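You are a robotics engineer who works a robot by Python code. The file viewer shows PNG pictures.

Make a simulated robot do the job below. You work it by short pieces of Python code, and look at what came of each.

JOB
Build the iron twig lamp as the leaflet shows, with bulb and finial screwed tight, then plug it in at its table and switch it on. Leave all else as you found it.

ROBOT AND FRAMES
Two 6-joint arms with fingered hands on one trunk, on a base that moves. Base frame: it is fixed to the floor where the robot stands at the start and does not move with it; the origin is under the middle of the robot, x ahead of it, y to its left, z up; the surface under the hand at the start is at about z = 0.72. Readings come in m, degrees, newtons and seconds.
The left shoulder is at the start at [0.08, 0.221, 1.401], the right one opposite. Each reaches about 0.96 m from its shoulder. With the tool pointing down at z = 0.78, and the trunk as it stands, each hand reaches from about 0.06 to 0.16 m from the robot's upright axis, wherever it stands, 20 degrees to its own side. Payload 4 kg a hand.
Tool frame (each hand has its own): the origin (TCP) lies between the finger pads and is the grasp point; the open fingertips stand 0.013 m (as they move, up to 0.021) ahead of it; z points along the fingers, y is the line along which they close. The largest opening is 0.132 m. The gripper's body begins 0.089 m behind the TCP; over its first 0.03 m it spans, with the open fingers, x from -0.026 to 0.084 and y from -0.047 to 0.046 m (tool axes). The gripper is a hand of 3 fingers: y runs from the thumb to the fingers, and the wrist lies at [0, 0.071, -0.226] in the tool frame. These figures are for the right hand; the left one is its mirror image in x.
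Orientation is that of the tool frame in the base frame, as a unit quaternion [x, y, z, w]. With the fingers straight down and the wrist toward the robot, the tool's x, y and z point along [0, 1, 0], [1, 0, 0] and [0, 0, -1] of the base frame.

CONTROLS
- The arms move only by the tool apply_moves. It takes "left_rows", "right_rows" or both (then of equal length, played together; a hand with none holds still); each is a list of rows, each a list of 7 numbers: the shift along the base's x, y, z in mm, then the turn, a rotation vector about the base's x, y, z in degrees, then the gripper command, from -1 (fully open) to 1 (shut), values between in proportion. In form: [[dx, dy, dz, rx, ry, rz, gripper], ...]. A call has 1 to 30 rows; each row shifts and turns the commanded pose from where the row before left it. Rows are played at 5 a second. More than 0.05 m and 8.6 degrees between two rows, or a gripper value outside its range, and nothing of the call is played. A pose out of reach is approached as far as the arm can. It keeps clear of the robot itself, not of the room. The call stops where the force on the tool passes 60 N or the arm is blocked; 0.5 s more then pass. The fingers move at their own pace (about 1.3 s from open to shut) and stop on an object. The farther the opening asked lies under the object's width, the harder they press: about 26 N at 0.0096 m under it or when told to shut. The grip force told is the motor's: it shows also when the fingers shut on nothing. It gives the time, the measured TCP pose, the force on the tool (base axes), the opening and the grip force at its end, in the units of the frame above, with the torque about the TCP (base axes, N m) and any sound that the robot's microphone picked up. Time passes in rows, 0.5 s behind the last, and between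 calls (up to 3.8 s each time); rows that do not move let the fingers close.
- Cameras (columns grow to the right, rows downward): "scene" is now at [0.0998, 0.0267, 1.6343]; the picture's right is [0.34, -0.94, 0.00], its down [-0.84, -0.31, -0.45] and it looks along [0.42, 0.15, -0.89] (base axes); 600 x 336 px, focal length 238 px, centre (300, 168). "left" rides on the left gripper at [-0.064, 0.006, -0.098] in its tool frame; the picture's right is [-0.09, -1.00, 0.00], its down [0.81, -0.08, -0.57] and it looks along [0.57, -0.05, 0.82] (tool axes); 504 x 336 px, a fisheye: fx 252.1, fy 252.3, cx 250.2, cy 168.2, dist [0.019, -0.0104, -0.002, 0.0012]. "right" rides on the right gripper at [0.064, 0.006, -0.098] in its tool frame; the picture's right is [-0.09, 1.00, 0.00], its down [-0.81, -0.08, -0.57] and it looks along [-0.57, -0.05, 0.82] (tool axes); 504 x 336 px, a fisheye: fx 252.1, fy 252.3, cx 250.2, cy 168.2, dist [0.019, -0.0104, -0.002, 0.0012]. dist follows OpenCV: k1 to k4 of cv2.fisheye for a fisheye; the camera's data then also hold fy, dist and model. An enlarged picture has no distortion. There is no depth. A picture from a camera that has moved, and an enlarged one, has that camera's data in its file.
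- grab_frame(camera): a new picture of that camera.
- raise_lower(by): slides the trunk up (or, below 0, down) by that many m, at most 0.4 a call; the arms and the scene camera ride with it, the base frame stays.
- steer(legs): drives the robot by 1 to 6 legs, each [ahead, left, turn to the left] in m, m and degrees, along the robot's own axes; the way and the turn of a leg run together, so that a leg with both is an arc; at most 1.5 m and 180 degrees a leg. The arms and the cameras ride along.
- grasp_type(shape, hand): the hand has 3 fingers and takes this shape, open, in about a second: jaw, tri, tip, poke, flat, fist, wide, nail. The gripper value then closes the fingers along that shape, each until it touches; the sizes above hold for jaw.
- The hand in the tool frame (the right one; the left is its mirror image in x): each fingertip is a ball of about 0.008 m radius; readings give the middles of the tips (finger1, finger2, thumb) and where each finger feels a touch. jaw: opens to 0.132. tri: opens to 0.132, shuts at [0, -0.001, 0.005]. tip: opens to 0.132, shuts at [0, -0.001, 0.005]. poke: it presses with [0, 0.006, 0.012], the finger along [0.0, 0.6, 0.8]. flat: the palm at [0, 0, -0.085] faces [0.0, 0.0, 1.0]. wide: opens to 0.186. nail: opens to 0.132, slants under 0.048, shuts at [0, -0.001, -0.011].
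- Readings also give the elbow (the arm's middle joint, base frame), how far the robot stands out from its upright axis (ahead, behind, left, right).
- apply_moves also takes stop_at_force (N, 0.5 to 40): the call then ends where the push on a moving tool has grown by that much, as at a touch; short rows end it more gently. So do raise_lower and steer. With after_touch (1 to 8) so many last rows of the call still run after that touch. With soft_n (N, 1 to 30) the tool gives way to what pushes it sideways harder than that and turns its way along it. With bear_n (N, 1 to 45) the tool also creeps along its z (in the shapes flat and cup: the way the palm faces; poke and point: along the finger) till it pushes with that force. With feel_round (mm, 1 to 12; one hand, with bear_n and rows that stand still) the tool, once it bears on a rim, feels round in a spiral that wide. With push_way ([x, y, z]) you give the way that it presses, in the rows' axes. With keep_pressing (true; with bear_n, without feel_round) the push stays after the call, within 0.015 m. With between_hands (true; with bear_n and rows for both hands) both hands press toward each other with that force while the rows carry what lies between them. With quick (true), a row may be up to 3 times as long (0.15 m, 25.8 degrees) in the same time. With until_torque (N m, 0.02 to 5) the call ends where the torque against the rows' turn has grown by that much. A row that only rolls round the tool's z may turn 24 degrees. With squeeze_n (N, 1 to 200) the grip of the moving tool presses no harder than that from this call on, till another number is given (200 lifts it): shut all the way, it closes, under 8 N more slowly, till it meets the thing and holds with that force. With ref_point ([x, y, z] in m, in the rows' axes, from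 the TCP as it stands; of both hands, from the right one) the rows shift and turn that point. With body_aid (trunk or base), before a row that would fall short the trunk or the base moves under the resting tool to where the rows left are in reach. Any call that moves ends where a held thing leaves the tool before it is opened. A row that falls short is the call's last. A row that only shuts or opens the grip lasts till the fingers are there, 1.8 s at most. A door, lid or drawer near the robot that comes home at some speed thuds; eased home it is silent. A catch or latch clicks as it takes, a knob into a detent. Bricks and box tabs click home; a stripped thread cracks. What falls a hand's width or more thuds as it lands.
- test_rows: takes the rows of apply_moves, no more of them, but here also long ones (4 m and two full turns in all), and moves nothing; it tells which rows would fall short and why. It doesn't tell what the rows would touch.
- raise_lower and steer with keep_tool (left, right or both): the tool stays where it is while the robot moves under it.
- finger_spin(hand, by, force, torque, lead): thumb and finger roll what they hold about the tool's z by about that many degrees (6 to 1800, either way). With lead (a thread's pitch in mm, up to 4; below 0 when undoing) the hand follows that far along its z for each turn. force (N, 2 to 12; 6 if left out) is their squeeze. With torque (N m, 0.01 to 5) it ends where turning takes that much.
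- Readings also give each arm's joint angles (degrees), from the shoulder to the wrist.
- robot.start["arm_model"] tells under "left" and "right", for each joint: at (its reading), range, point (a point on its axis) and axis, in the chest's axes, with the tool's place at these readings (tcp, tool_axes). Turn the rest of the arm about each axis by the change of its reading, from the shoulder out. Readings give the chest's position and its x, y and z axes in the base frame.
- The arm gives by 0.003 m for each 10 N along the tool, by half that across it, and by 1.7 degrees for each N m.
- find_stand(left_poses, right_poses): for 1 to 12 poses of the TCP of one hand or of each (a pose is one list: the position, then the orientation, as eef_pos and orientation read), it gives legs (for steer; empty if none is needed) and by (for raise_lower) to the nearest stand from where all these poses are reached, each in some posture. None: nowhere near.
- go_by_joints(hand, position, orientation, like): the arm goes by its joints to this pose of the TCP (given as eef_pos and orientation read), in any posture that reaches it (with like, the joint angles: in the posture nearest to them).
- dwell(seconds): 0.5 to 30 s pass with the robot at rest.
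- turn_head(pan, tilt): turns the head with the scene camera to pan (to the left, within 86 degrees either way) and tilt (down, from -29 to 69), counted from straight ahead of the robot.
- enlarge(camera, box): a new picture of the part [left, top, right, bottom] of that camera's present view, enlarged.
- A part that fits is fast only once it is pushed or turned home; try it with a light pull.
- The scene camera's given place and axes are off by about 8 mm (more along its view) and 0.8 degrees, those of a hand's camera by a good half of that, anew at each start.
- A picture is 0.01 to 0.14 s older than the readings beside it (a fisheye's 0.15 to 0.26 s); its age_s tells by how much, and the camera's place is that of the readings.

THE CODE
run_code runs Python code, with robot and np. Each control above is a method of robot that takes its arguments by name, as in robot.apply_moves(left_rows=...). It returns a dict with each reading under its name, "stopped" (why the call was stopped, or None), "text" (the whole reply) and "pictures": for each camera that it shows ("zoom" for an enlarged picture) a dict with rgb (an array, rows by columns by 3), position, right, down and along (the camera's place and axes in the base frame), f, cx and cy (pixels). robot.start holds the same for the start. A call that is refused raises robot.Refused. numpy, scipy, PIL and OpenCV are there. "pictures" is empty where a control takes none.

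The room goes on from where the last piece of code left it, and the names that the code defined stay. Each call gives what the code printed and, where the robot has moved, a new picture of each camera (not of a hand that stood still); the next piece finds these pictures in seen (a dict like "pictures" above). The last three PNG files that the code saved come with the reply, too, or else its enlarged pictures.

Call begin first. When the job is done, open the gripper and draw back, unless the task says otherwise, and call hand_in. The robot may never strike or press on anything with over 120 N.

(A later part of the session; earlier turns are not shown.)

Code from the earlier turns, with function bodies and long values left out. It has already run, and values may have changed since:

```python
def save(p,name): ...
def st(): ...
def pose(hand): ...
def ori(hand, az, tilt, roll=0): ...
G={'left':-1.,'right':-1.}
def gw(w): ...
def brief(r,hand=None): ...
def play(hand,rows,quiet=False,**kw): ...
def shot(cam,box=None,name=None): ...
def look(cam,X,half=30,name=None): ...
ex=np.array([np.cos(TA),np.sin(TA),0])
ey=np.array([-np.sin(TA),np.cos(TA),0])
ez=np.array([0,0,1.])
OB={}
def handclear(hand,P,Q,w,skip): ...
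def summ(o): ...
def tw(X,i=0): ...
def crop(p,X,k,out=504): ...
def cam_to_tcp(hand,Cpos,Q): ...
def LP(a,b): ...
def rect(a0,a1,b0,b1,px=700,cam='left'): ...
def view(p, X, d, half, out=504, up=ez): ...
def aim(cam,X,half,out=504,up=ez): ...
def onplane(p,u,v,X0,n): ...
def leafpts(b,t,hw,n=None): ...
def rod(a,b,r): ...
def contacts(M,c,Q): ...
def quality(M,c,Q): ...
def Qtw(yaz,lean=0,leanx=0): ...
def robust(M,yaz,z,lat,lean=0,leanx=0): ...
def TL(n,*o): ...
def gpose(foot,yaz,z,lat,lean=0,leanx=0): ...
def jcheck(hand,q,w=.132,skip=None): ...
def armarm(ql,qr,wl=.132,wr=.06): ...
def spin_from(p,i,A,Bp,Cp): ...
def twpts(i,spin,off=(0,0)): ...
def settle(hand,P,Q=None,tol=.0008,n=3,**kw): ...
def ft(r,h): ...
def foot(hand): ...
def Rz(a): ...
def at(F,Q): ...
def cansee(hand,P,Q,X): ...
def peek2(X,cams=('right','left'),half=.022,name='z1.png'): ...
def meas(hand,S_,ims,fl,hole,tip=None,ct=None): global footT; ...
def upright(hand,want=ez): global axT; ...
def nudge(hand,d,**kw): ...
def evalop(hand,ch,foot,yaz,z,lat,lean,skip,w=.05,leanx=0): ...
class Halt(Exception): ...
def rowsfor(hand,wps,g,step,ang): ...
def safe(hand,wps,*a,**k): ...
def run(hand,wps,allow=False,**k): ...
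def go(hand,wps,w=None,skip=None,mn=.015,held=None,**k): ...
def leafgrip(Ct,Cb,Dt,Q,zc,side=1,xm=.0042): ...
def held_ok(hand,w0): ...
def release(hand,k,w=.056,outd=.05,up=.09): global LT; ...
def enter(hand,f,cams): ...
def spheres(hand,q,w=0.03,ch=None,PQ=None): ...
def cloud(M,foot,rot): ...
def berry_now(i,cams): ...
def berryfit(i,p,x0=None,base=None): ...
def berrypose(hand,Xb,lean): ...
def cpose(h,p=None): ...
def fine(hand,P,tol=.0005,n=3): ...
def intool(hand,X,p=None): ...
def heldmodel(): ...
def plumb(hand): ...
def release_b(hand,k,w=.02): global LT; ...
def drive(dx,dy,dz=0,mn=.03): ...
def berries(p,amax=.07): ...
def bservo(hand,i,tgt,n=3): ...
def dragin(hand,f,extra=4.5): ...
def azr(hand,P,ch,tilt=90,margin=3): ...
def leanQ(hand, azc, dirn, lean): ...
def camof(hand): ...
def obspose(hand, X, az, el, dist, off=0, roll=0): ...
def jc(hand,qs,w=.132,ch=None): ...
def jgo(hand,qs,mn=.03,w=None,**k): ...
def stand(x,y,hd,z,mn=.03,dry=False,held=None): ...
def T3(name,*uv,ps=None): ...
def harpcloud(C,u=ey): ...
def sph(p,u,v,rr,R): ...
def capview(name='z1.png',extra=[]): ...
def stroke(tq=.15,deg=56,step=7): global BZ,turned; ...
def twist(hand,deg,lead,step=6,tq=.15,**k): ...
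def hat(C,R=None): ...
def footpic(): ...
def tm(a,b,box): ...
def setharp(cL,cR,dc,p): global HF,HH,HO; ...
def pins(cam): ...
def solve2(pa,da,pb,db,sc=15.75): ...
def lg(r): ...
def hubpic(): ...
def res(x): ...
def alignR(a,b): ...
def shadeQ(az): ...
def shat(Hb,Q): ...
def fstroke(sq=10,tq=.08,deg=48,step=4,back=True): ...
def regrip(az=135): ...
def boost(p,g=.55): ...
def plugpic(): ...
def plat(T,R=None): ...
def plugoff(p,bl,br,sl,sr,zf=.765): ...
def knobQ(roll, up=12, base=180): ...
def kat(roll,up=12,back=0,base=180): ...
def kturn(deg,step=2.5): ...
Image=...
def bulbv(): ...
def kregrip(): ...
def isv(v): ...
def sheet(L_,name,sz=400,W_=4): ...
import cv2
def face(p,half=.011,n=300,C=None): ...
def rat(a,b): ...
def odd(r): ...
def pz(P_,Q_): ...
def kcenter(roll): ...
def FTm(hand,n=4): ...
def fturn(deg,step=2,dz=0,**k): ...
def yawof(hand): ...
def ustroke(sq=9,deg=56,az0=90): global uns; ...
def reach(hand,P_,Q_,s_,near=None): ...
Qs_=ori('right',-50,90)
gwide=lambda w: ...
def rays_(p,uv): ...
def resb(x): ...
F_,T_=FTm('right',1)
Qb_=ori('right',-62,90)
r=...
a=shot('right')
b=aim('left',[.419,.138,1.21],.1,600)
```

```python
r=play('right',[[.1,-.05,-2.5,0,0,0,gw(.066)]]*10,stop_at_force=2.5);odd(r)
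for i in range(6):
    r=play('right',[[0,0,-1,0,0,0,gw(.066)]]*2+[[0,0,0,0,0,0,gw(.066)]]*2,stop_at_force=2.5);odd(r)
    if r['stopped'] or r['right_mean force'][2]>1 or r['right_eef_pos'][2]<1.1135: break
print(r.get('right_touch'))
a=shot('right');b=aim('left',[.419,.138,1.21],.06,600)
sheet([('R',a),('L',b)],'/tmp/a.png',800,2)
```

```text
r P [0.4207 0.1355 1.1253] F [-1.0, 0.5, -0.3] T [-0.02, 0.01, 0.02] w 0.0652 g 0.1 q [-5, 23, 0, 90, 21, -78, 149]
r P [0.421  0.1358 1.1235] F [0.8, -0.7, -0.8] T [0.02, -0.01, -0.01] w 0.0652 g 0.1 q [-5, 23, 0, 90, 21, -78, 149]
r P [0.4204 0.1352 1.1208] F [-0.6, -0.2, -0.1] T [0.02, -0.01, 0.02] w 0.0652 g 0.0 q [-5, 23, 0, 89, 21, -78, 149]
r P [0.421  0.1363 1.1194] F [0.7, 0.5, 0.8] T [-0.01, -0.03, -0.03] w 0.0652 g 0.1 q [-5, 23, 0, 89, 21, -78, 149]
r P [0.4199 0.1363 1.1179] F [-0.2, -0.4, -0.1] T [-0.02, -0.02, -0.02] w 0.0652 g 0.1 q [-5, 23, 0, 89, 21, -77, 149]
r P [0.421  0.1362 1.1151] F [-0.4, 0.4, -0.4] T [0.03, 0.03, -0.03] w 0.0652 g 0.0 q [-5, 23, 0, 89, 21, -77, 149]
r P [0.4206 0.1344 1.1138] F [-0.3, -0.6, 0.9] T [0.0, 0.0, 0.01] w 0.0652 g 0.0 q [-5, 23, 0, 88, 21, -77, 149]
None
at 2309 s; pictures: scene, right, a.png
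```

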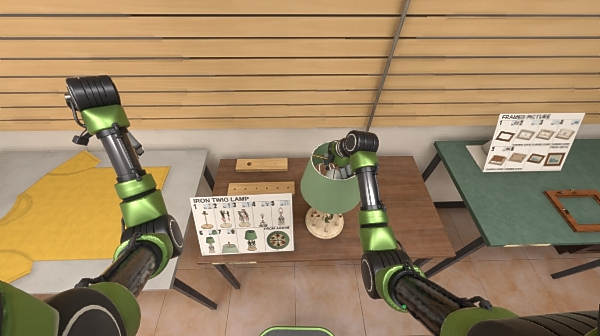

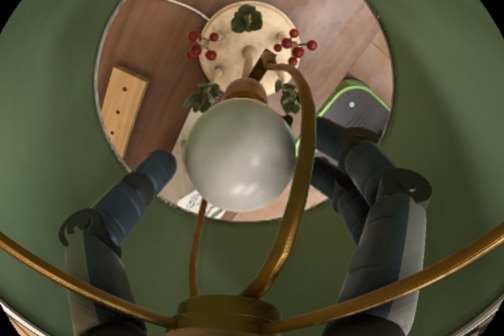

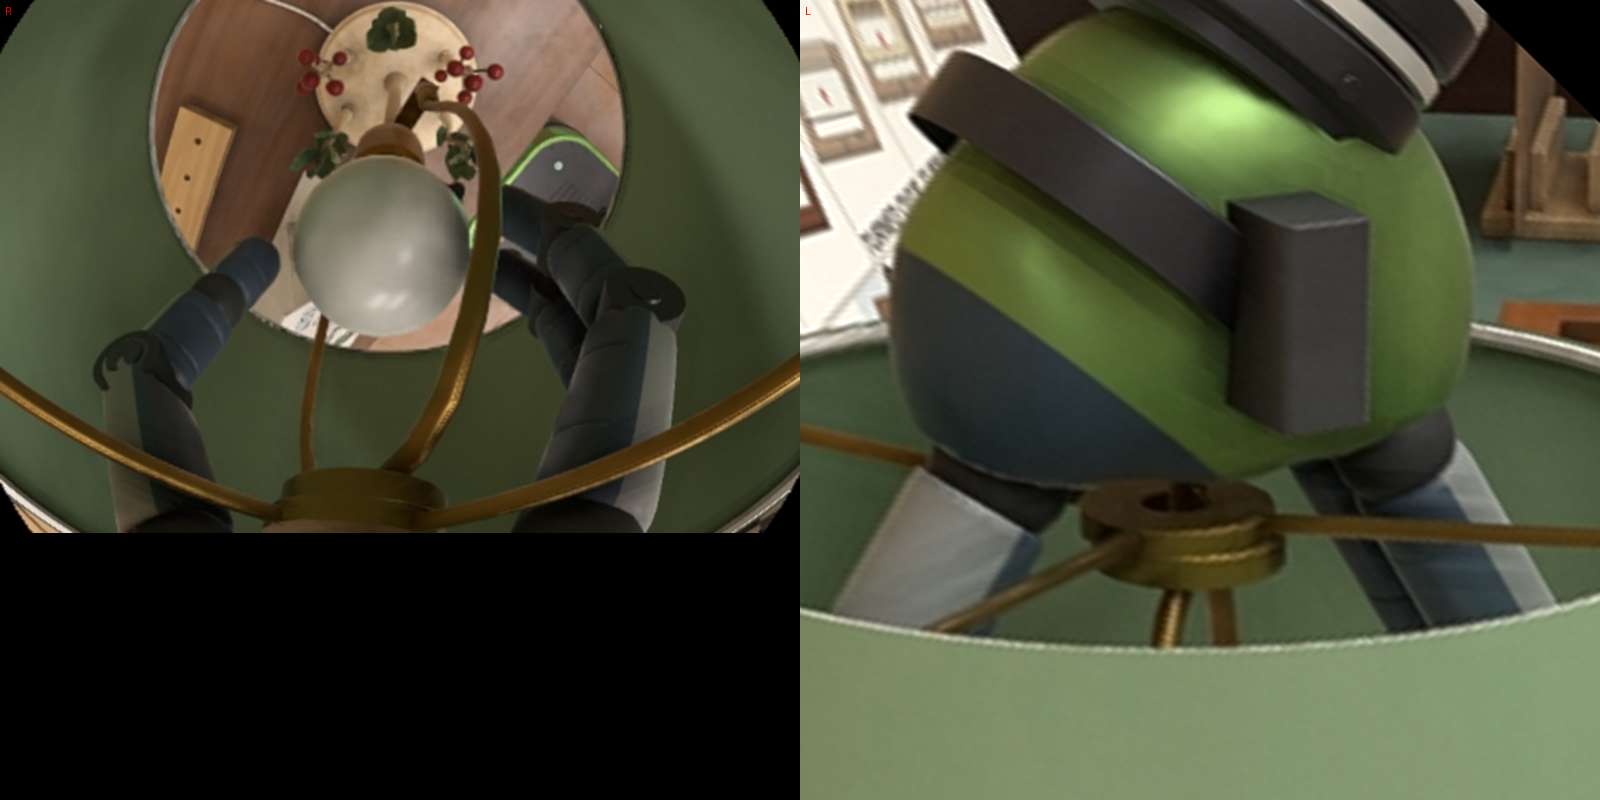

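```python
r=nudge('right',[-.7,1.2,.3])
r=play('right',[[0,0,0,0,0,0,1]]*6,squeeze_n=8);odd(r);print(r.get('right_touch'),r['right_fingertips'])
print(FTm('right',2))
r=play('right',[[0,0,0,0,0,0,1]]*4,squeeze_n=15);odd(r);print(r.get('right_touch'),r['right_fingertips'])
print(FTm('right',3))
B0=shot('right',[176,90,308,222]);save(B0,'/tmp/a.png')
```

```text
r P [0.4196 0.1366 1.115 ] F [-0.4, -0.1, 0.8] T [0.02, -0.02, 0.01] w 0.0652 g 0.0 q [-5, 23, 0, 89, 21, -77, 149]
r P [0.4197 0.1367 1.1148] F [0.6, 0.3, 0.9] T [0.0, 0.02, -0.03] w 0.0504 g 7.6 q [-5, 23, 0, 89, 21, -77, 149]
[[0.0098, 0.0264, 0.0061], [-0.0095, 0.0283, 0.006], [0.0001, -0.0272, 0.0051]] [[0.0124, 0.032, 0.005], [-0.012, 0.0327, 0.0055], [0.0003, -0.035, 0.004]]
(array([0.62, 0.41, 1.14]), array([ 0.025, -0.01 , -0.02 ]))
r P [0.4197 0.1367 1.1147] F [0.9, 1.5, 1.0] T [0.01, 0.01, -0.04] w 0.0499 g 14.8 q [-5, 23, 0, 89, 21, -77, 149]
[[0.0109, 0.0263, 0.0058], [-0.0094, 0.0286, 0.0064], [0.0, -0.028, 0.0049]] [[0.0124, 0.032, 0.005], [-0.012, 0.0327, 0.0055], [0.0003, -0.0339, 0.0044]]
(array([0.82, 0.69, 0.57]), array([-0.003,  0.01 , -0.013]))
at 2315 s; pictures: scene, right, a.png
```

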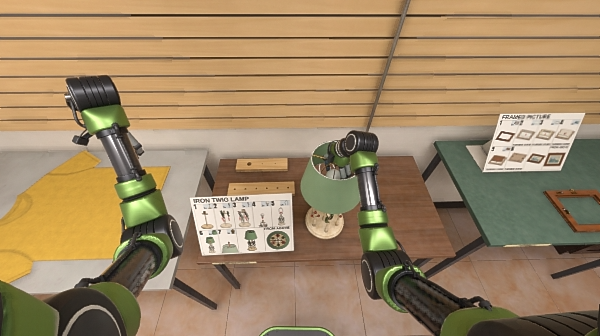

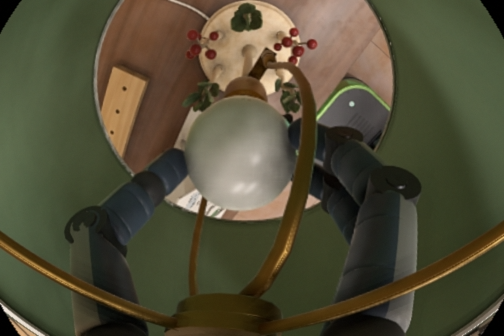

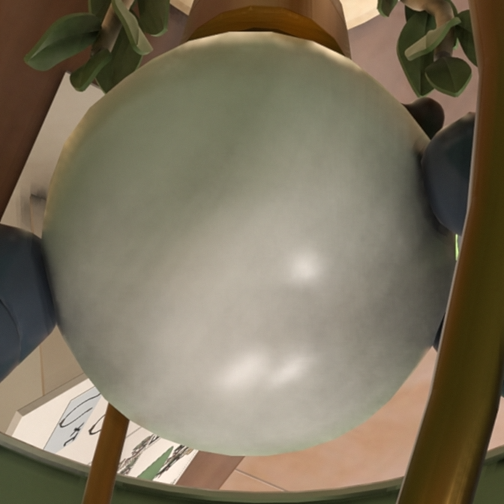

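```python
def bturn(deg,step=1.5,**k):
    n=max(1,int(round(abs(deg)/step)))
    return play('right',[[0,0,0,0,0,-deg/n,1]]*n,quiet=True,**k)
BL=[(yawof('right'),0,B0)]
for i in range(8):
    r=bturn(1.5);odd(r);F_,T_=FTm('right',3);BL.append((yawof('right'),T_[2],shot('right',[176,90,308,222])))
    print(round(yawof('right'),1),r['right_torque'][2],F_,T_,st()['right_grasp_force'],np.round(st()['right_touch'],4).tolist() if None not in st()['right_touch'] else st()['right_touch'])
    if T_[2]>.5 or r['stopped']: break
def hp(p):
    g=cv2.cvtColor(p['rgb'],cv2.COLOR_RGB2GRAY).astype('f4');return np.clip(128+22*(cv2.GaussianBlur(g,(0,0),2)-cv2.GaussianBlur(g,(0,0),10)),0,255).astype('u1')
Image.fromarray(np.hstack([hp(BL[0][2]),hp(BL[len(BL)//2][2]),hp(BL[-1][2])])).save('/tmp/a.png')
```

```text
-153.3 0.23 [ 2.58 -0.28  1.83] [0.    0.003 0.223] 15.1 [[0.0098, 0.0261, 0.0063], [-0.0101, 0.0266, 0.0056], [0.0, -0.0277, 0.0045]]
-154.2 0.42 [ 3.01 -0.24  1.91] [ 0.033 -0.013  0.357] 15.0 [[0.0095, 0.0252, 0.0067], [-0.0091, 0.0277, 0.0061], [0.0001, -0.0278, 0.0049]]
-155.4 0.57 [ 2.94 -0.66  2.24] [ 0.067 -0.017  0.54 ] 15.1 [[0.0096, 0.0263, 0.0056], [-0.0096, 0.0271, 0.0062], [-0.0004, -0.0271, 0.005]]
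at 2321 s; pictures: scene, right, a.png
```

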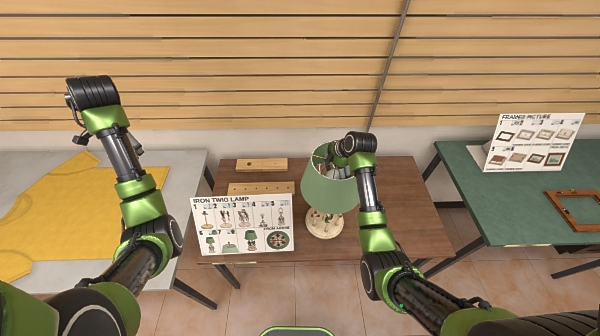

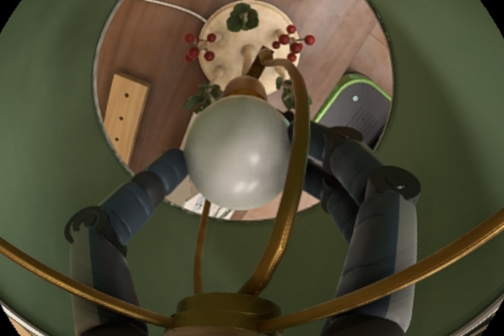

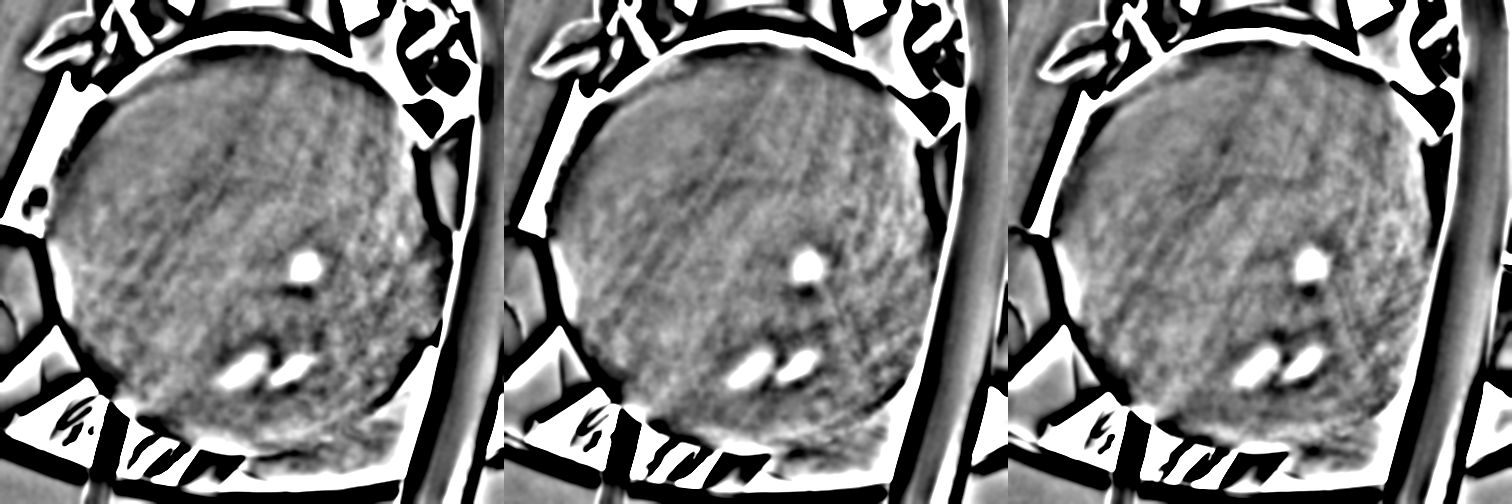

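```python
for i in range(12):
    r=bturn(-1.5);odd(r);F_,T_=FTm('right',2)
    print(round(yawof('right'),1),r['right_torque'][2],F_,T_,st()['right_grasp_force'])
    if T_[2]<-.6 or r['stopped']: break
```

```text
-154.4 0.27 [0.76 2.06 2.44] [ 0.045 -0.01   0.265] 15.8
-153.4 0.02 [2.1  0.3  2.08] [ 0.06  -0.04   0.045] 14.9
-152.2 -0.08 [2.37 0.45 2.38] [ 0.03   0.075 -0.085] 14.4
-150.7 -0.1 [0.74 2.68 2.34] [ 0.02  0.03 -0.13] 15.3
-149.3 -0.15 [2.08 2.36 1.88] [ 0.035  0.015 -0.125] 14.7
-147.9 -0.11 [0.38 2.86 1.88] [ 0.025 -0.03  -0.13 ] 14.7
-146.1 -0.14 [-0.29  0.72  2.  ] [ 0.015 -0.025 -0.12 ] 15.2
-144.8 -0.14 [2.24 1.82 1.82] [ 0.035  0.005 -0.15 ] 14.9
-143.1 -0.18 [0.78 2.54 1.02] [ 0.055 -0.04  -0.1  ] 15.3
-141.8 -0.08 [2.62 2.32 2.3 ] [ 0.035 -0.025 -0.11 ] 15.0
-140.3 -0.14 [1.   2.64 2.38] [ 0.005 -0.065 -0.095] 14.5
-138.7 -0.11 [2.57 2.86 2.  ] [ 0.04 -0.02 -0.12] 15.2
at 2340 s; pictures: scene, right
```

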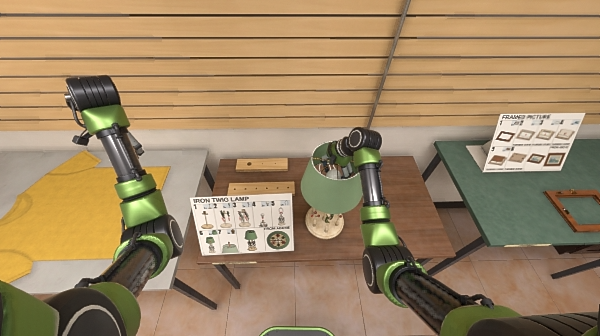

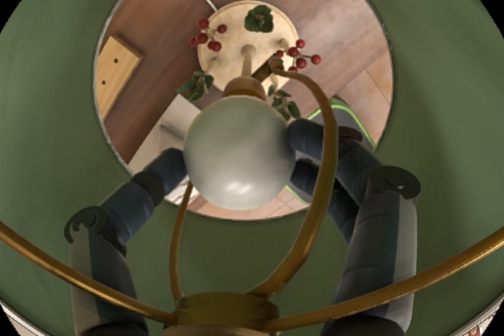

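```python
for i in range(16):
    r=bturn(1.5);odd(r);F_,T_=FTm('right',2)
    print(round(yawof('right'),1),r['right_torque'][2],F_,T_,st()['right_grasp_force'])
    if T_[2]>.42 or r['stopped']: break
```

```text
-139.8 0.05 [-0.19  0.98  2.22] [ 0.025 -0.02   0.065] 15.3
-141.1 0.09 [2.33 1.61 2.25] [ 0.055 -0.045  0.06 ] 14.7
-142.7 0.12 [2.45 2.08 1.62] [ 0.045 -0.02   0.09 ] 15.4
-144.4 0.11 [2.7  2.02 1.2 ] [ 0.03 -0.01  0.11] 15.1
-145.5 0.08 [2.23 2.5  0.88] [ 0.05  -0.035  0.105] 15.3
-147.1 0.12 [1.92 2.11 1.07] [ 0.02  -0.015  0.1  ] 15.0
-148.8 0.1 [0.58 2.9  1.72] [ 0.05  -0.005  0.125] 14.8
-150.3 0.15 [-0.68  0.83  1.76] [ 0.02 -0.02  0.1 ] 14.5
-151.8 0.13 [-0.63  2.16  2.  ] [ 0.04 -0.02  0.1 ] 15.4
-153.2 0.12 [-1.36  0.66  1.76] [ 0.055 -0.045  0.125] 14.8
-154.4 0.32 [-1.01  0.17 -0.08] [ 0.04 -0.08  0.29] 14.8
-155.7 0.56 [-1.16  0.    1.34] [ 0.025 -0.035  0.505] 14.5
at 2359 s; pictures: scene, right
```

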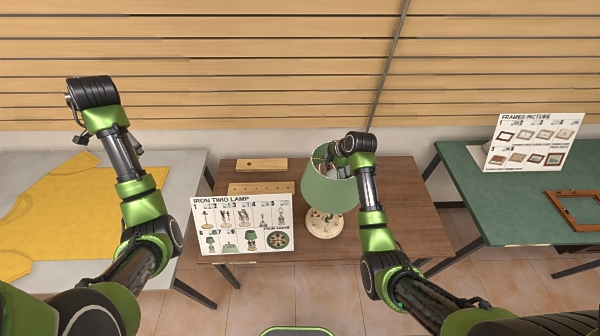

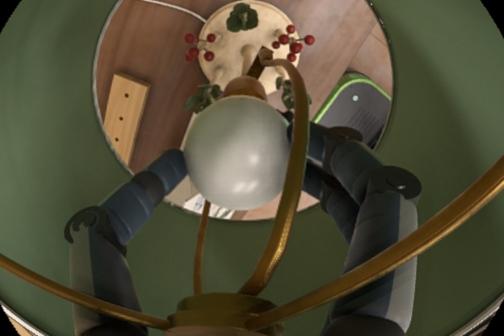

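```python
r=play('right',[[0,0,0,0,0,0,gw(.064)]]*6,squeeze_n=6);odd(r)
r=play('right',[[0,0,0,0,0,1.5,gw(.064)]]*3,quiet=True);odd(r)
r=play('right',[[0,0,4,0,0,0,gw(.064)]]*10,stop_at_force=2.5);odd(r)
if not r['stopped']:
    r=play('right',[[0,0,8,0,0,0,gw(.064)]]*12,stop_at_force=2.5);odd(r)
pR=shot('right',[165,20,335,190])
try:
    pl=aim('left',[.395,.37,.79],.075,800)
except Exception as e: print(e);pl=shot('left')
sheet([('R',pR),('L',pl)],'/tmp/a.png',800,2)
```

```text
r P [0.4195 0.1367 1.1146] F [0.5, -0.1, 0.6] T [0.0, -0.01, -0.01] w 0.0638 g 0.0 q [-6, 23, 0, 89, 18, -76, 153]
r P [0.4188 0.1374 1.154 ] F [-0.2, 0.4, -0.2] T [0.0, 0.05, -0.02] w 0.0639 g 0.0 q [-5, 25, 0, 93, 21, -82, 151]
r P [0.4188 0.1361 1.2495] F [-0.6, -0.4, -0.3] T [0.01, 0.01, -0.01] w 0.0639 g 0.1 q [-5, 32, 0, 99, 21, -95, 156]
at 2369 s; pictures: scene, right, a.png
```

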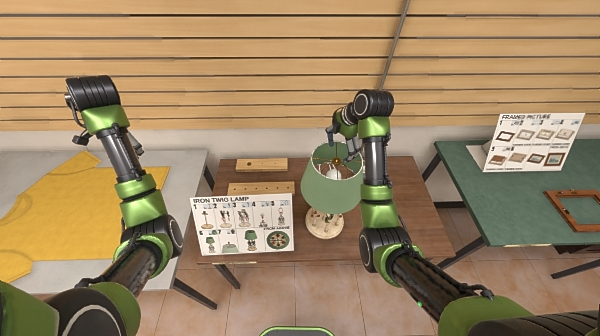

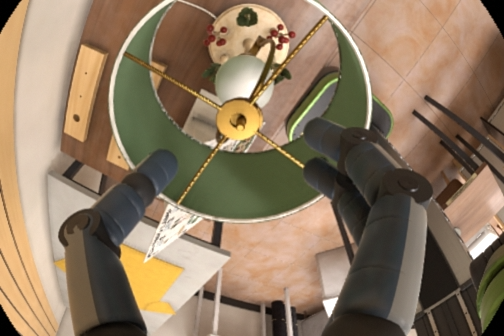

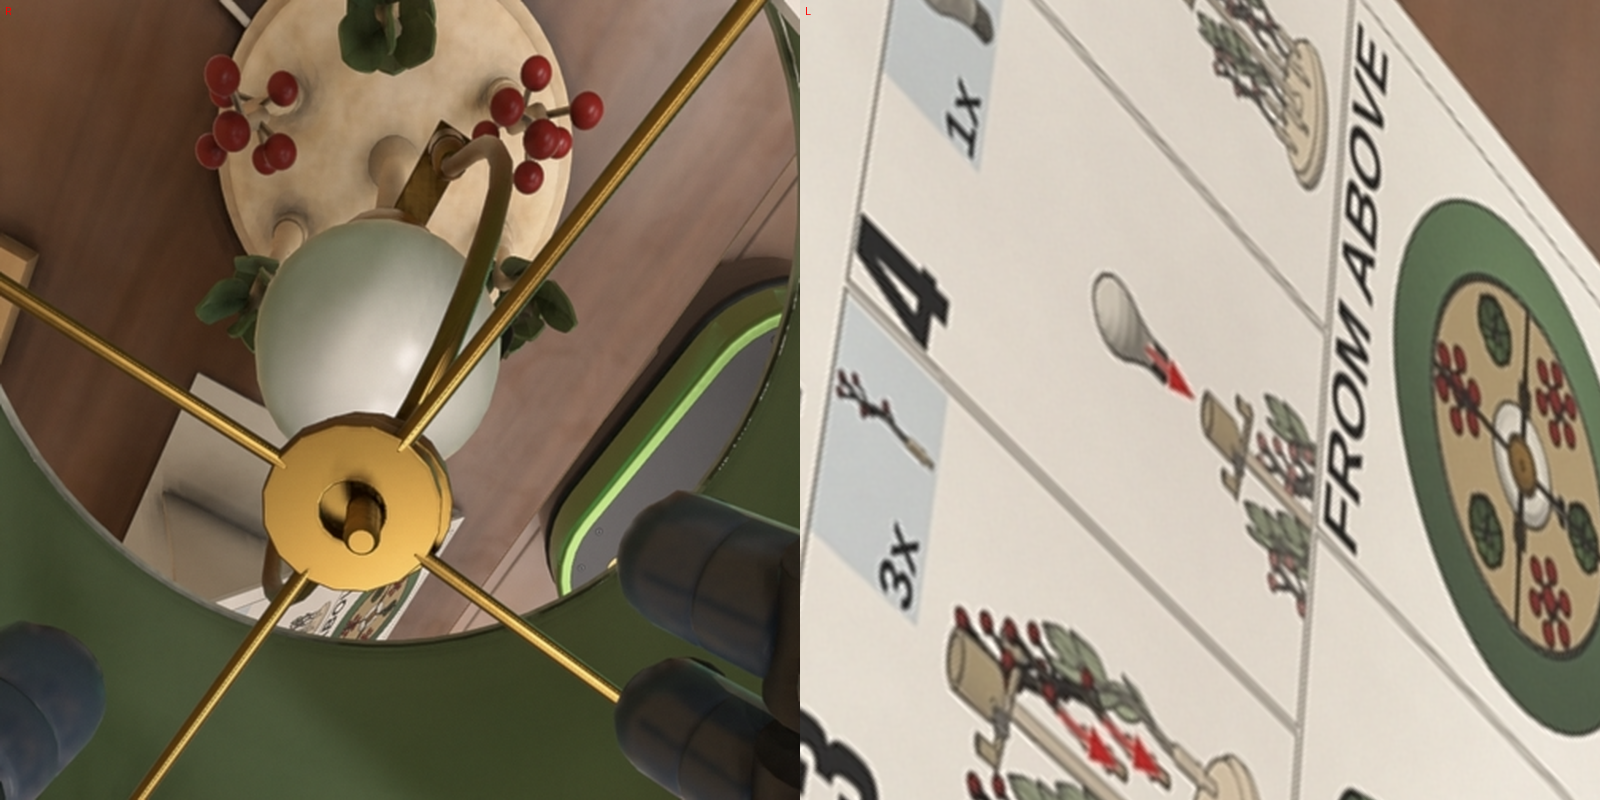

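```python
STUD=np.array([.4197,.1368,1.2045])
def overpose(az=-62,h=.125,tilt=90):
    Q=ori('right',az,tilt);return STUD+ez*h-Q@camof('right')[0],Q
print(overpose(-62,.135,80)[0])
r=go('right',[overpose(-62,.135,80)],w=.064,skip=['lfin'],mn=.012,stop_at_force=3); odd(r)
def topview(half=.02,n=700):
    p=look('right',STUD-ez*.009,45)
    g=np.linspace(-half,half,n);U,V=np.meshgrid(g,g);C=np.array([STUD[0],STUD[1],1.195])
    X=C+U[...,None]*(-ey)+V[...,None]*(-ex)
    d=X-p['position'];zc=d@p['along']
    u=p['cx']+p['f']*(d@p['right'])/zc;v=p['cy']+p['f']*(d@p['down'])/zc
    print('cam off mm',((p['position']-STUD)*1000).round(1))
    return {'rgb':cv2.remap(p['rgb'],u.astype('f4'),v.astype('f4'),cv2.INTER_CUBIC)}
t0_=topview(.025,800);save(t0_,'/tmp/a.png')
```

```text
[0.4034 0.1802 1.2319]
clear (0.025, 'shade', 'tip', 0, 4, 4) arm-arm 0.335 end q [-14, 26, 0, 104, 8, -90, 155] held 
r P [0.4037 0.1821 1.2315] F [0.6, -0.1, 0.0] T [0.04, 0.02, 0.01] w 0.0639 g 0.1 q [-14, 25, 0, 106, 8, -90, 156]
  err mm [ 0.3  1.9 -0.4] deg [ 0.17 -0.14  0.03]
cam off mm [ -4.4  -6.7 135.1]
at 2372 s; pictures: scene, right, a.png
```

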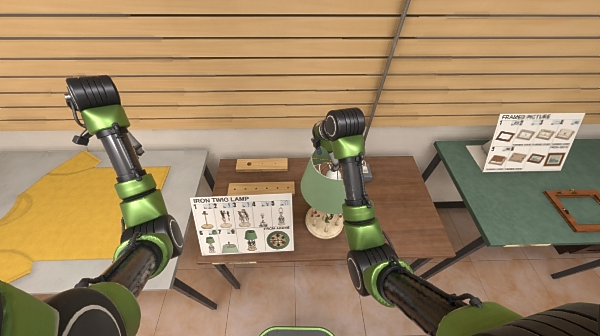

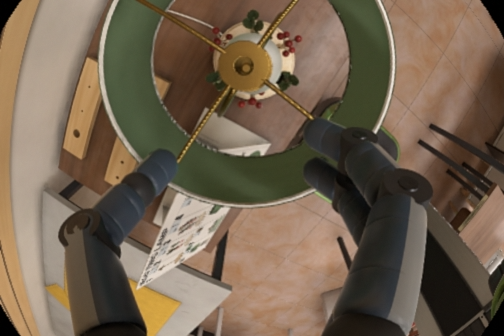

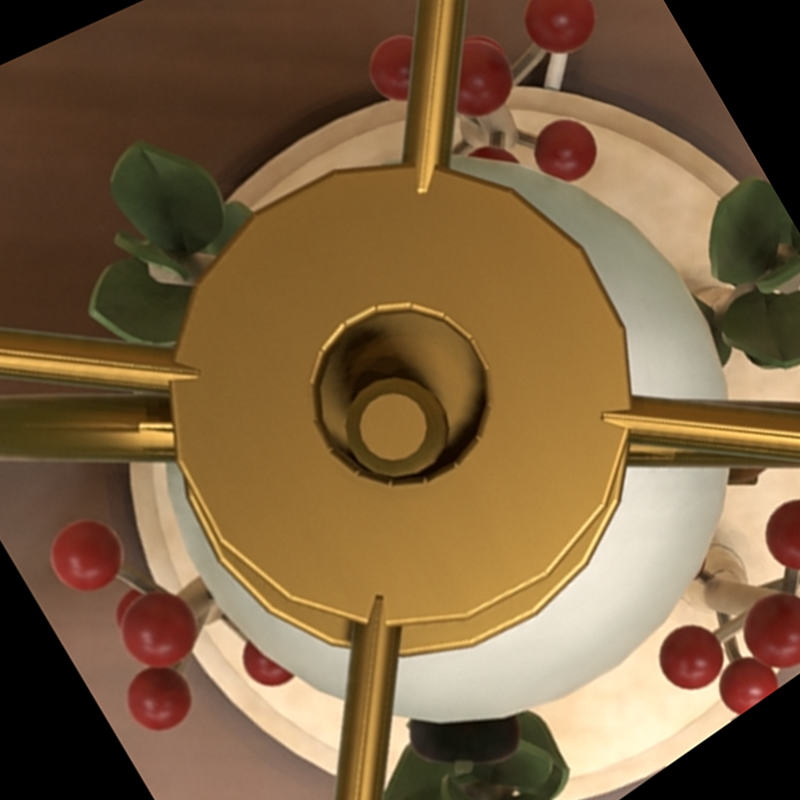

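```python
r=play('right',[[0,0,0,0,0,0,gw(.008)]]*4,quiet=True)
HC_=STUD[:2]+ex[:2]*.001
Qh_=ori('right',-58,90)
r=go('right',[(np.array([*HC_,1.228]),Qh_),(np.array([*HC_,1.214]),Qh_)],w=.008,skip=['lfin','harp','shade'],mn=.012,stop_at_force=3); odd(r)
def touchdown(Fz=1.3,n=10,dz=.5):
    for i in range(n):
        r=play('right',[[0,0,-dz,0,0,0,G['right']]]+[[0,0,0,0,0,0,G['right']]]*3,quiet=True);odd(r)
        if r['right_mean force'][2]>Fz: break
    brief(r,'right');print(r['right_mean force'],r.get('right_touch'));return r
r=touchdown(1.5)
a=shot('right',[190,100,300,210])
r=play('right',[[*(-ex*2.2/6),0,0,6.3/6,G['right']]]*6+[[0,0,0,0,0,0,G['right']]]*3);odd(r)
b=shot('right',[190,100,300,210])
sheet([('a',a),('b',b)],'/tmp/a.png',600,2)
```

```text
clear (0.073, 'lbulb', 'tip', 1, 1, 1) arm-arm 0.344 end q [-5, 30, 0, 95, 23, -91, 150] held 
r P [0.4212 0.136  1.2149] F [-0.9, -0.4, -0.5] T [0.0, 0.01, 0.01] w 0.0088 g 0.0 q [-5, 30, 0, 96, 23, -92, 150]
  err mm [ 0.5 -0.7  0.9] deg [-0.1   0.06  0.  ]
r P [0.4208 0.1356 1.2101] F [-0.8, 0.2, -0.5] T [0.02, 0.01, 0.0] w 0.0088 g 0.1 q [-5, 29, 0, 96, 23, -91, 150]
[0.19, 0.14, 0.0] None
r P [0.4189 0.1361 1.2096] F [1.1, -0.3, 1.7] T [0.03, -0.05, -0.03] w 0.0093 g 0.1 q [-4, 30, 0, 95, 27, -93, 145]
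at 2388 s; pictures: scene, right, a.png
```

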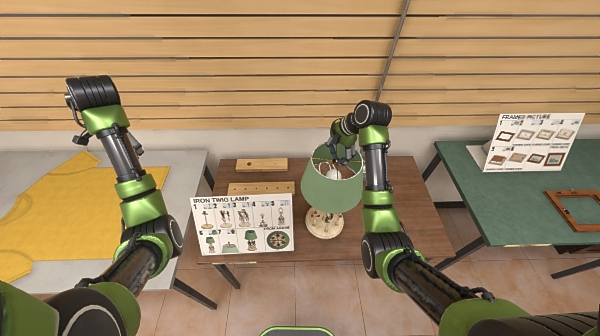

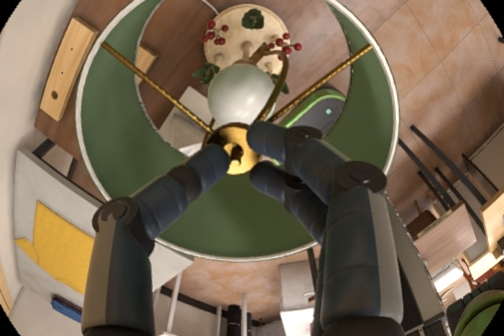

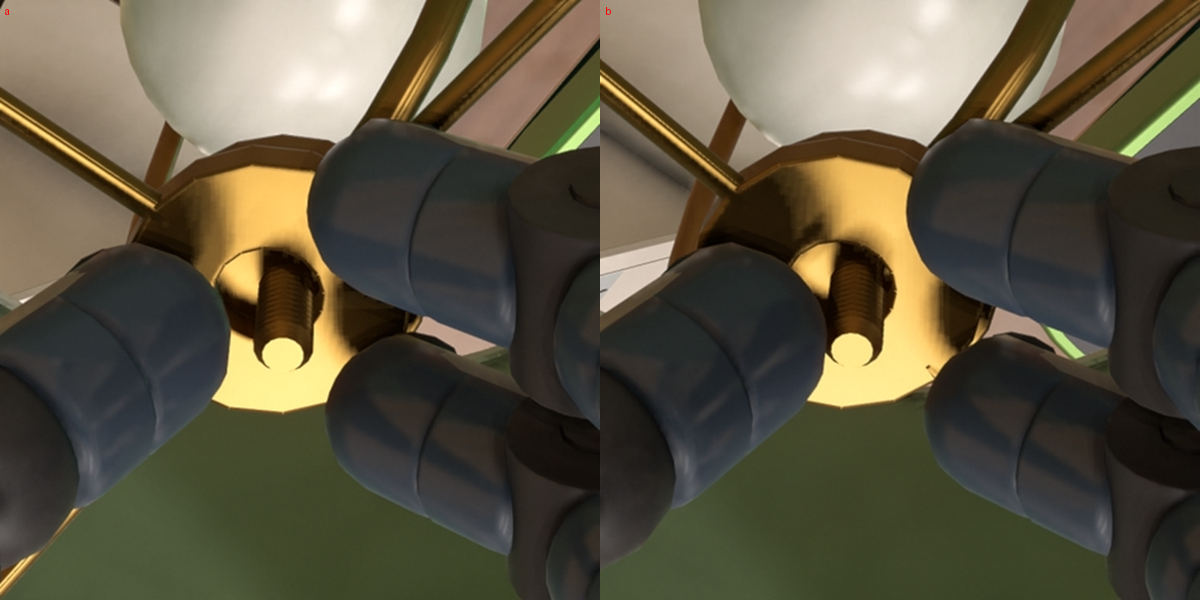

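```python
r=touchdown(2.0,n=3,dz=.4)
r=play('right',[[*(-ex*2.0/6),0,0,6/6,G['right']]]*6+[[0,0,0,0,0,0,G['right']]]*3);odd(r);print(r.get('right_touch'))
b=shot('right',[190,100,300,210])
r=play('right',[[0,0,3,0,0,0,G['right']]]*7,quiet=True);odd(r)
r=go('right',[overpose(-62,.135,80)],w=.01,skip=['lfin'],mn=.005,stop_at_force=3); odd(r)
t1_=topview(.025,800)
sheet([('b',b),('t',t1_)],'/tmp/a.png',800,2)
```

```text
r P [0.419  0.1362 1.2096] F [0.8, 0.0, 2.5] T [0.05, -0.04, 0.0] w 0.0084 g 0.2 q [-4, 30, 0, 95, 27, -93, 145]
[0.48, 0.33, 2.11] [None, None, [-0.0014, -0.0127, 0.014]]
r P [0.4172 0.1365 1.2095] F [2.2, -0.2, 3.0] T [0.03, -0.02, -0.01] w 0.0082 g 0.1 q [-4, 30, 0, 94, 30, -95, 140]
[None, None, [-0.0012, -0.0115, 0.0113]]
clear (0.016, 'harp', 'tip', 0, 2, 5) arm-arm 0.335 end q [-14, 26, 0, 104, 8, -90, 155] held 
r P [0.403 0.181 1.231] F [-0.7, -0.9, -1.6] T [0.0, -0.02, 0.01] w 0.0095 g 0.1 q [-14, 26, 0, 105, 8, -91, 155]
  err mm [-0.4  0.8 -0.9] deg [-0.06  0.42  0.39]
cam off mm [ -3.6  -4.9 134.7]
at 2395 s; pictures: scene, right, a.png
```

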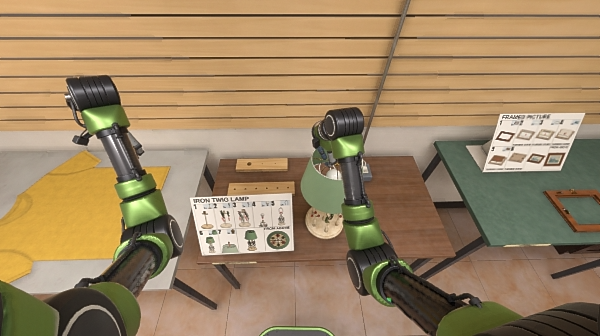

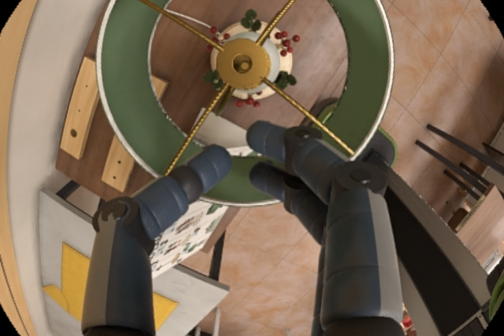

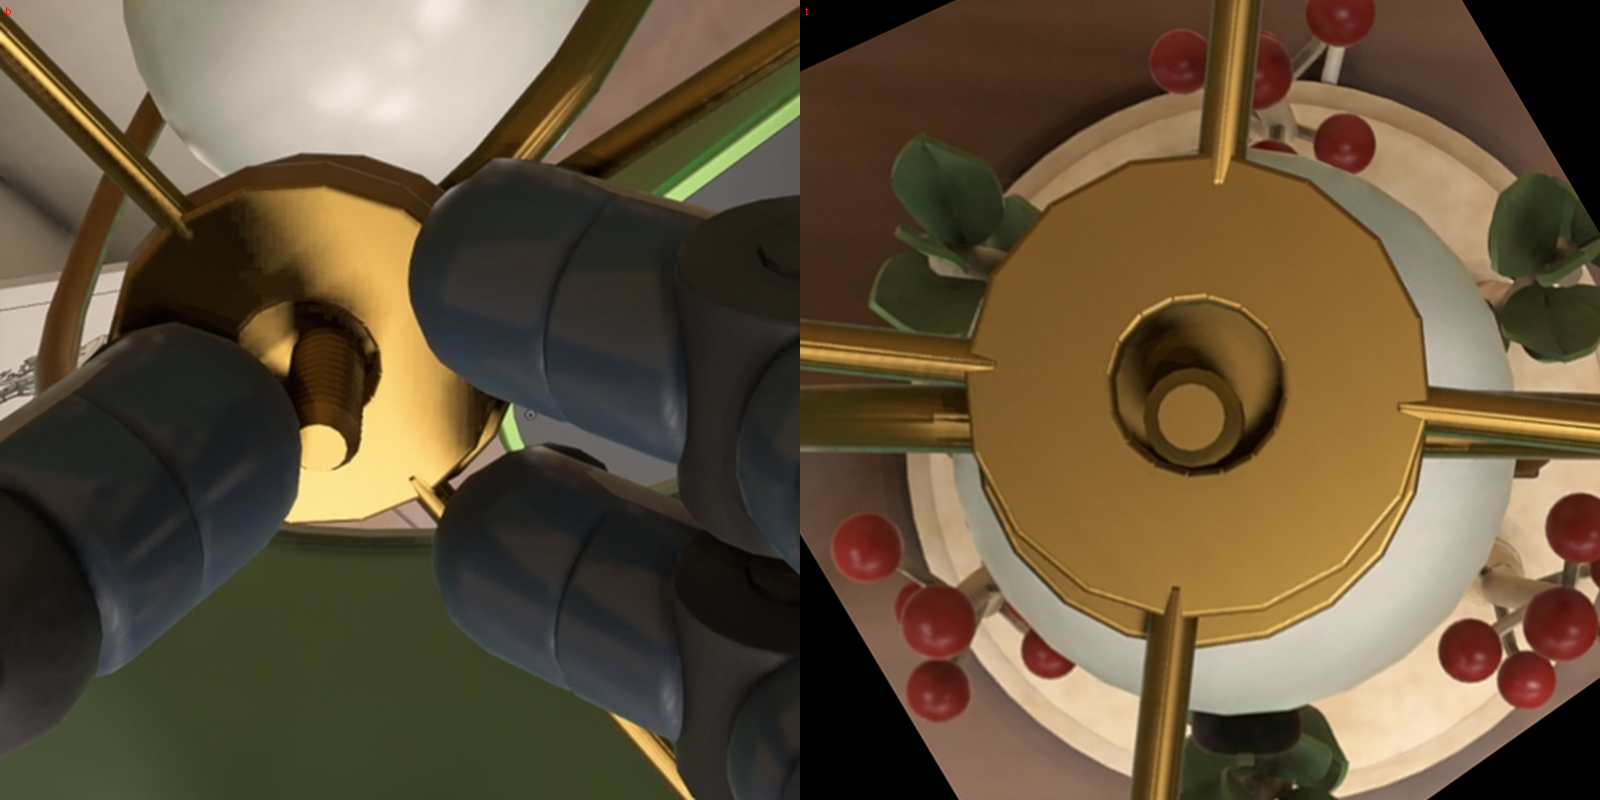

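```python
r=go('right',[(np.array([.41,.14,1.25]),Qs_)],w=.01,skip=['lfin'],mn=.005,stop_at_force=3); odd(r)
r=play('right',[[0,0,0,0,0,0,-1]]*5);print(r['right_fingertips'])
TH=np.array(r['right_fingertips'][2])
def thumbat(a,b,z,Q=Qs_): return (np.array([STUD[0],STUD[1],z])+ex*a+ey*b-Q@TH,Q)
print(thumbat(.02,.025,1.1935)[0])
r=go('right',[thumbat(.021,.025,1.24),thumbat(.021,.025,1.1935)],w=.132,skip=['lfin','shade'],mn=.004,stop_at_force=2); odd(r)
a=aim('right',STUD+ey*.012-ez*.01,.035,700);b=aim('left',[.42,.138,1.2],.11,700)
sheet([('a',a),('b',b)],'/tmp/a.png',700,2)
```

```text
clear (0.027, 'harp', 'tip', 0, 2, 4) arm-arm 0.345 end q [-4, 32, 0, 98, 28, -99, 146] held 
r P [0.4106 0.1401 1.2486] F [-0.7, 0.2, 0.0] T [-0.05, 0.01, 0.02] w 0.0095 g 0.1 q [-4, 32, 0, 100, 28, -99, 147]
  err mm [ 0.6  0.1 -1.4] deg [ 0.    0.   -0.41]
r P [0.4106 0.1402 1.249 ] F [0.1, 0.1, 0.4] T [-0.01, 0.0, -0.04] w 0.1319 g 0.1 q [-4, 32, 0, 100, 28, -99, 147]
[[0.012, 0.0742, 0.0046], [-0.012, 0.0738, 0.0051], [0.0006, -0.0751, 0.0037]]
[0.3848 0.1112 1.1972]
clear (0.007, 'harp', 'tip', 1, 3, 3) arm-arm 0.361 end q [-1, 25, 0, 99, 29, -95, 141] held 
r P [0.3853 0.1117 1.198 ] F [-0.4, -0.8, 0.3] T [0.03, -0.01, -0.03] w 0.1319 g 0.1 q [-1, 25, 0, 101, 29, -96, 142]
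  err mm [-0.5  0.6  0.8] deg [-0.11  0.3  -0.16]
at 2403 s; pictures: scene, right, a.png
```

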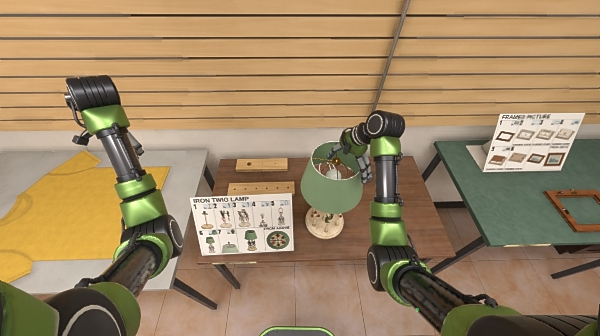

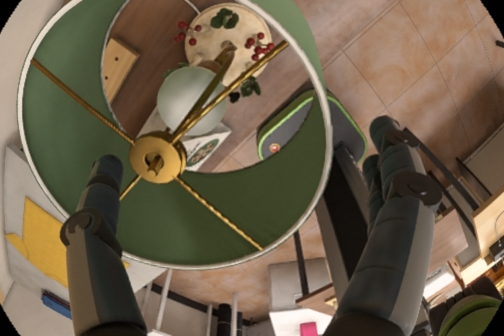

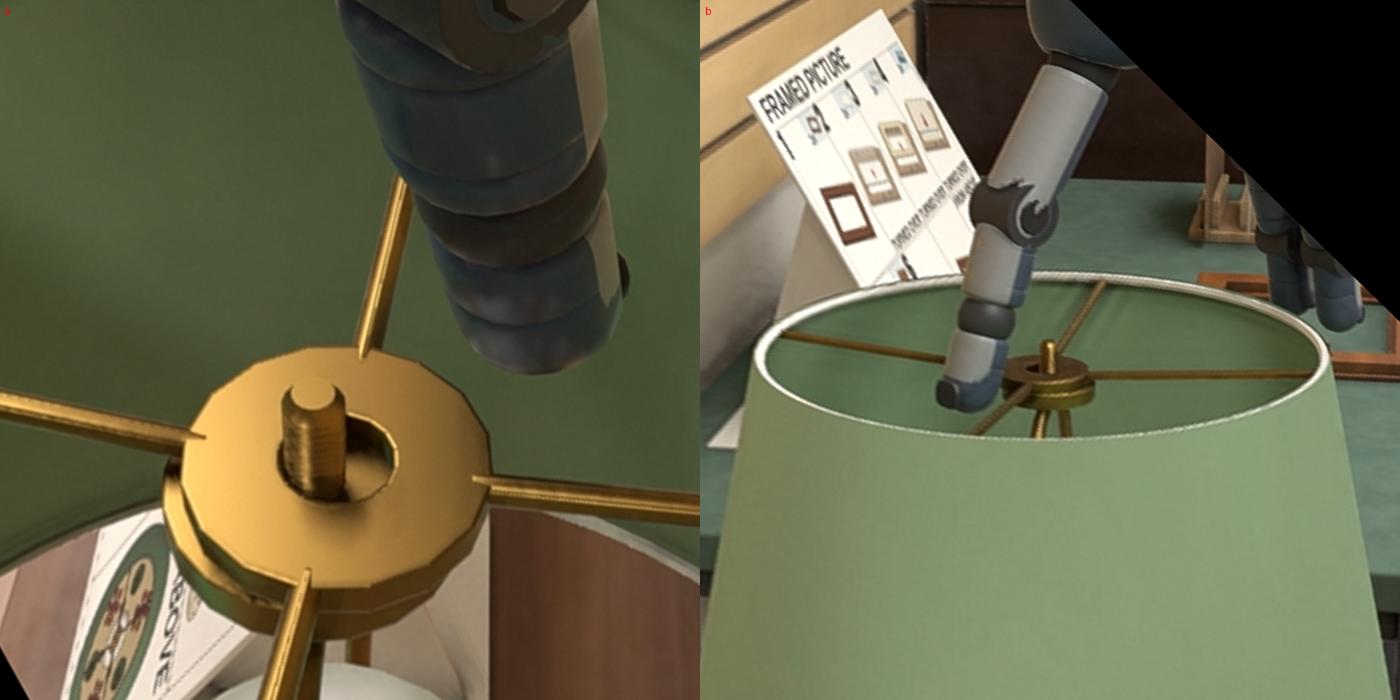

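```python
L_=[]
for d in [6,2,2]:
    r=play('right',[[*(-ex*d/6),0,0,0,-1]]*6+[[0,0,0,0,0,0,-1]]*2);odd(r);print(r.get('right_touch'),((pose('right')[0]+pose('right')[1]@TH-STUD)@ex*1000).round(1))
    L_.append((d,aim('right',STUD+ey*.004-ez*.01,.03,600)))
sheet(L_,'/tmp/a.png',600,3)
```

```text
r P [0.3791 0.1134 1.1994] F [0.7, 0.8, 0.0] T [0.03, -0.02, -0.03] w 0.1319 g 0.0 q [-1, 24, 0, 102, 29, -96, 142]
[None, None, [-0.0075, -0.0707, 0.0036]] 14.3
r P [0.3773 0.1118 1.199 ] F [0.0, 0.4, 0.3] T [0.0, -0.01, -0.02] w 0.131 g 0.1 q [-1, 24, 0, 102, 29, -97, 142]
[None, None, [-0.006, -0.0693, 0.0022]] 12.7
r P [0.3744 0.1119 1.1981] F [0.4, 1.0, 0.4] T [-0.03, 0.02, -0.01] w 0.131 g 0.0 q [-1, 24, 0, 103, 29, -97, 142]
[None, None, [-0.0066, -0.0694, 0.003]] 9.9
at 2408 s; pictures: scene, right, a.png
```

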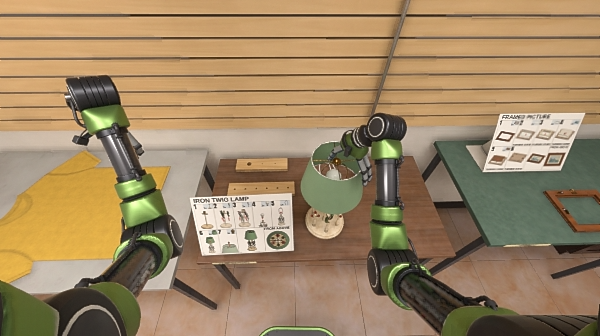

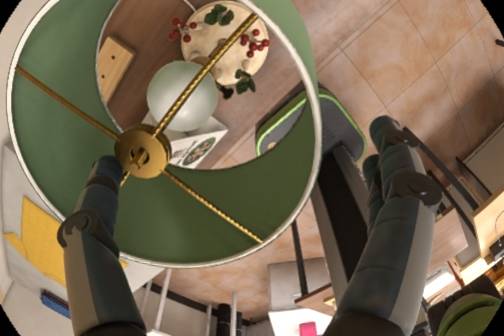

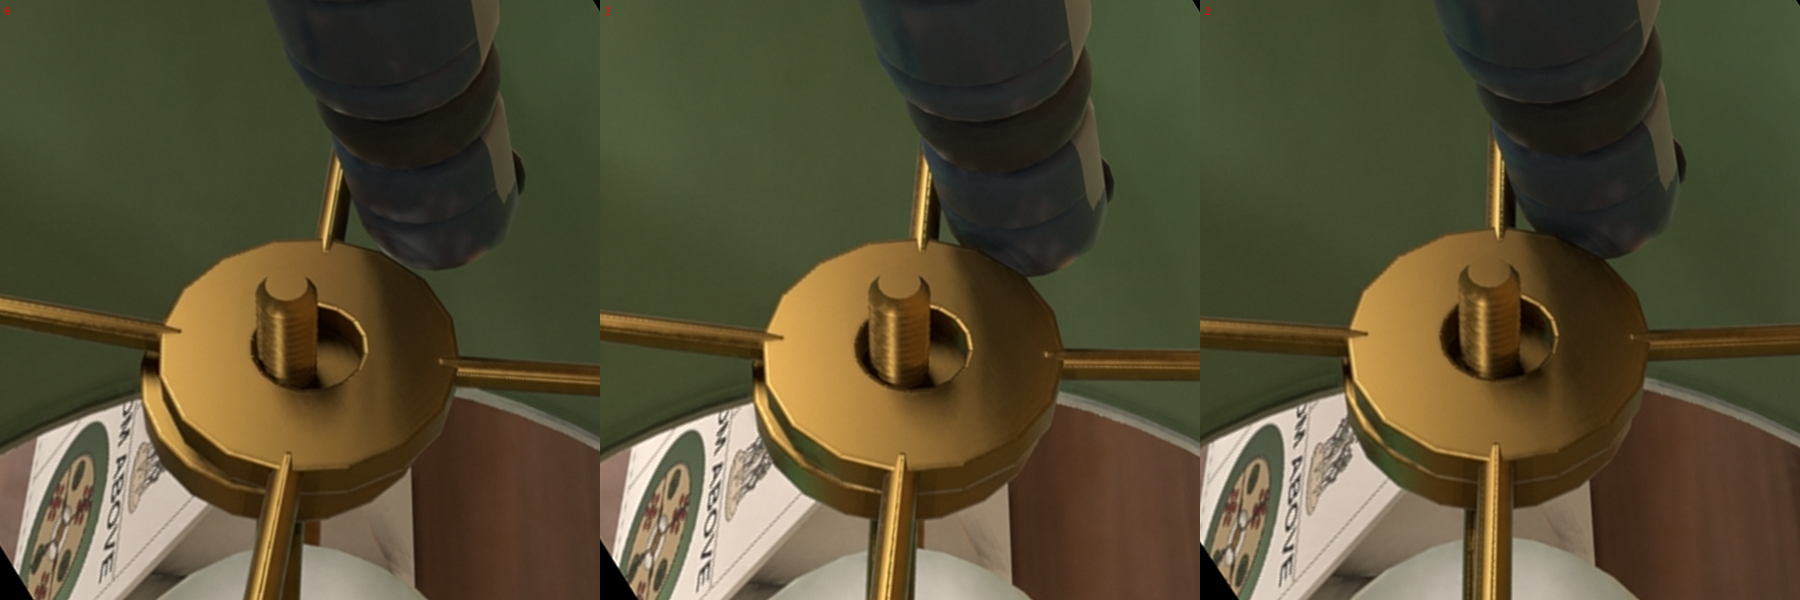

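```python
r=play('right',[[*(ex*1+ey*.3),0,0,0,-1]]*4+[[0,0,6,0,0,0,-1]]*9,stop_at_force=2.5);odd(r)
r=play('right',[[0,0,0,0,0,0,gw(.005)]]*6,quiet=True)
Qh_=ori('right',-52,90);HC_=STUD[:2]-Qh_[:2,1]*.002
r=go('right',[(np.array([*HC_,1.235]),Qh_),(np.array([*HC_,1.213]),Qh_)],w=.008,skip=['lfin','harp','shade'],mn=.012,stop_at_force=2.5); odd(r)
a=shot('right',[190,100,300,210])
r=touchdown(8,n=14,dz=.7)
b=shot('right',[190,100,300,210])
sheet([('a',a),('b',b)],'/tmp/a.png',600,2)
```

```text
r P [0.3803 0.1124 1.2519] F [0.8, 0.5, -0.5] T [-0.01, 0.01, -0.03] w 0.131 g 0.0 q [-1, 29, 0, 105, 30, -103, 146]
clear (0.072, 'lbulb', 'tip', 1, 1, 1) arm-arm 0.358 end q [-5, 30, 0, 94, 26, -93, 145] held 
r P [0.4216 0.1396 1.2134] F [0.3, 0.9, -0.3] T [0.02, -0.01, -0.03] w 0.0043 g 0.0 q [-4, 30, 0, 95, 27, -93, 145]
  err mm [0.3 1.6 0.4] deg [0.26 0.   0.2 ]
r P [0.4214 0.1397 1.2101] F [0.3, -0.7, 8.9] T [0.03, -0.03, 0.03] w 0.0056 g 0.0 q [-4, 30, 0, 94, 27, -92, 145]
[0.18, -0.15, 8.09] [[0.0094, 0.009, 0.0145], [-0.0091, 0.0093, 0.0144], [0.0, -0.012, 0.0144]]
at 2429 s; pictures: scene, right, a.png
```

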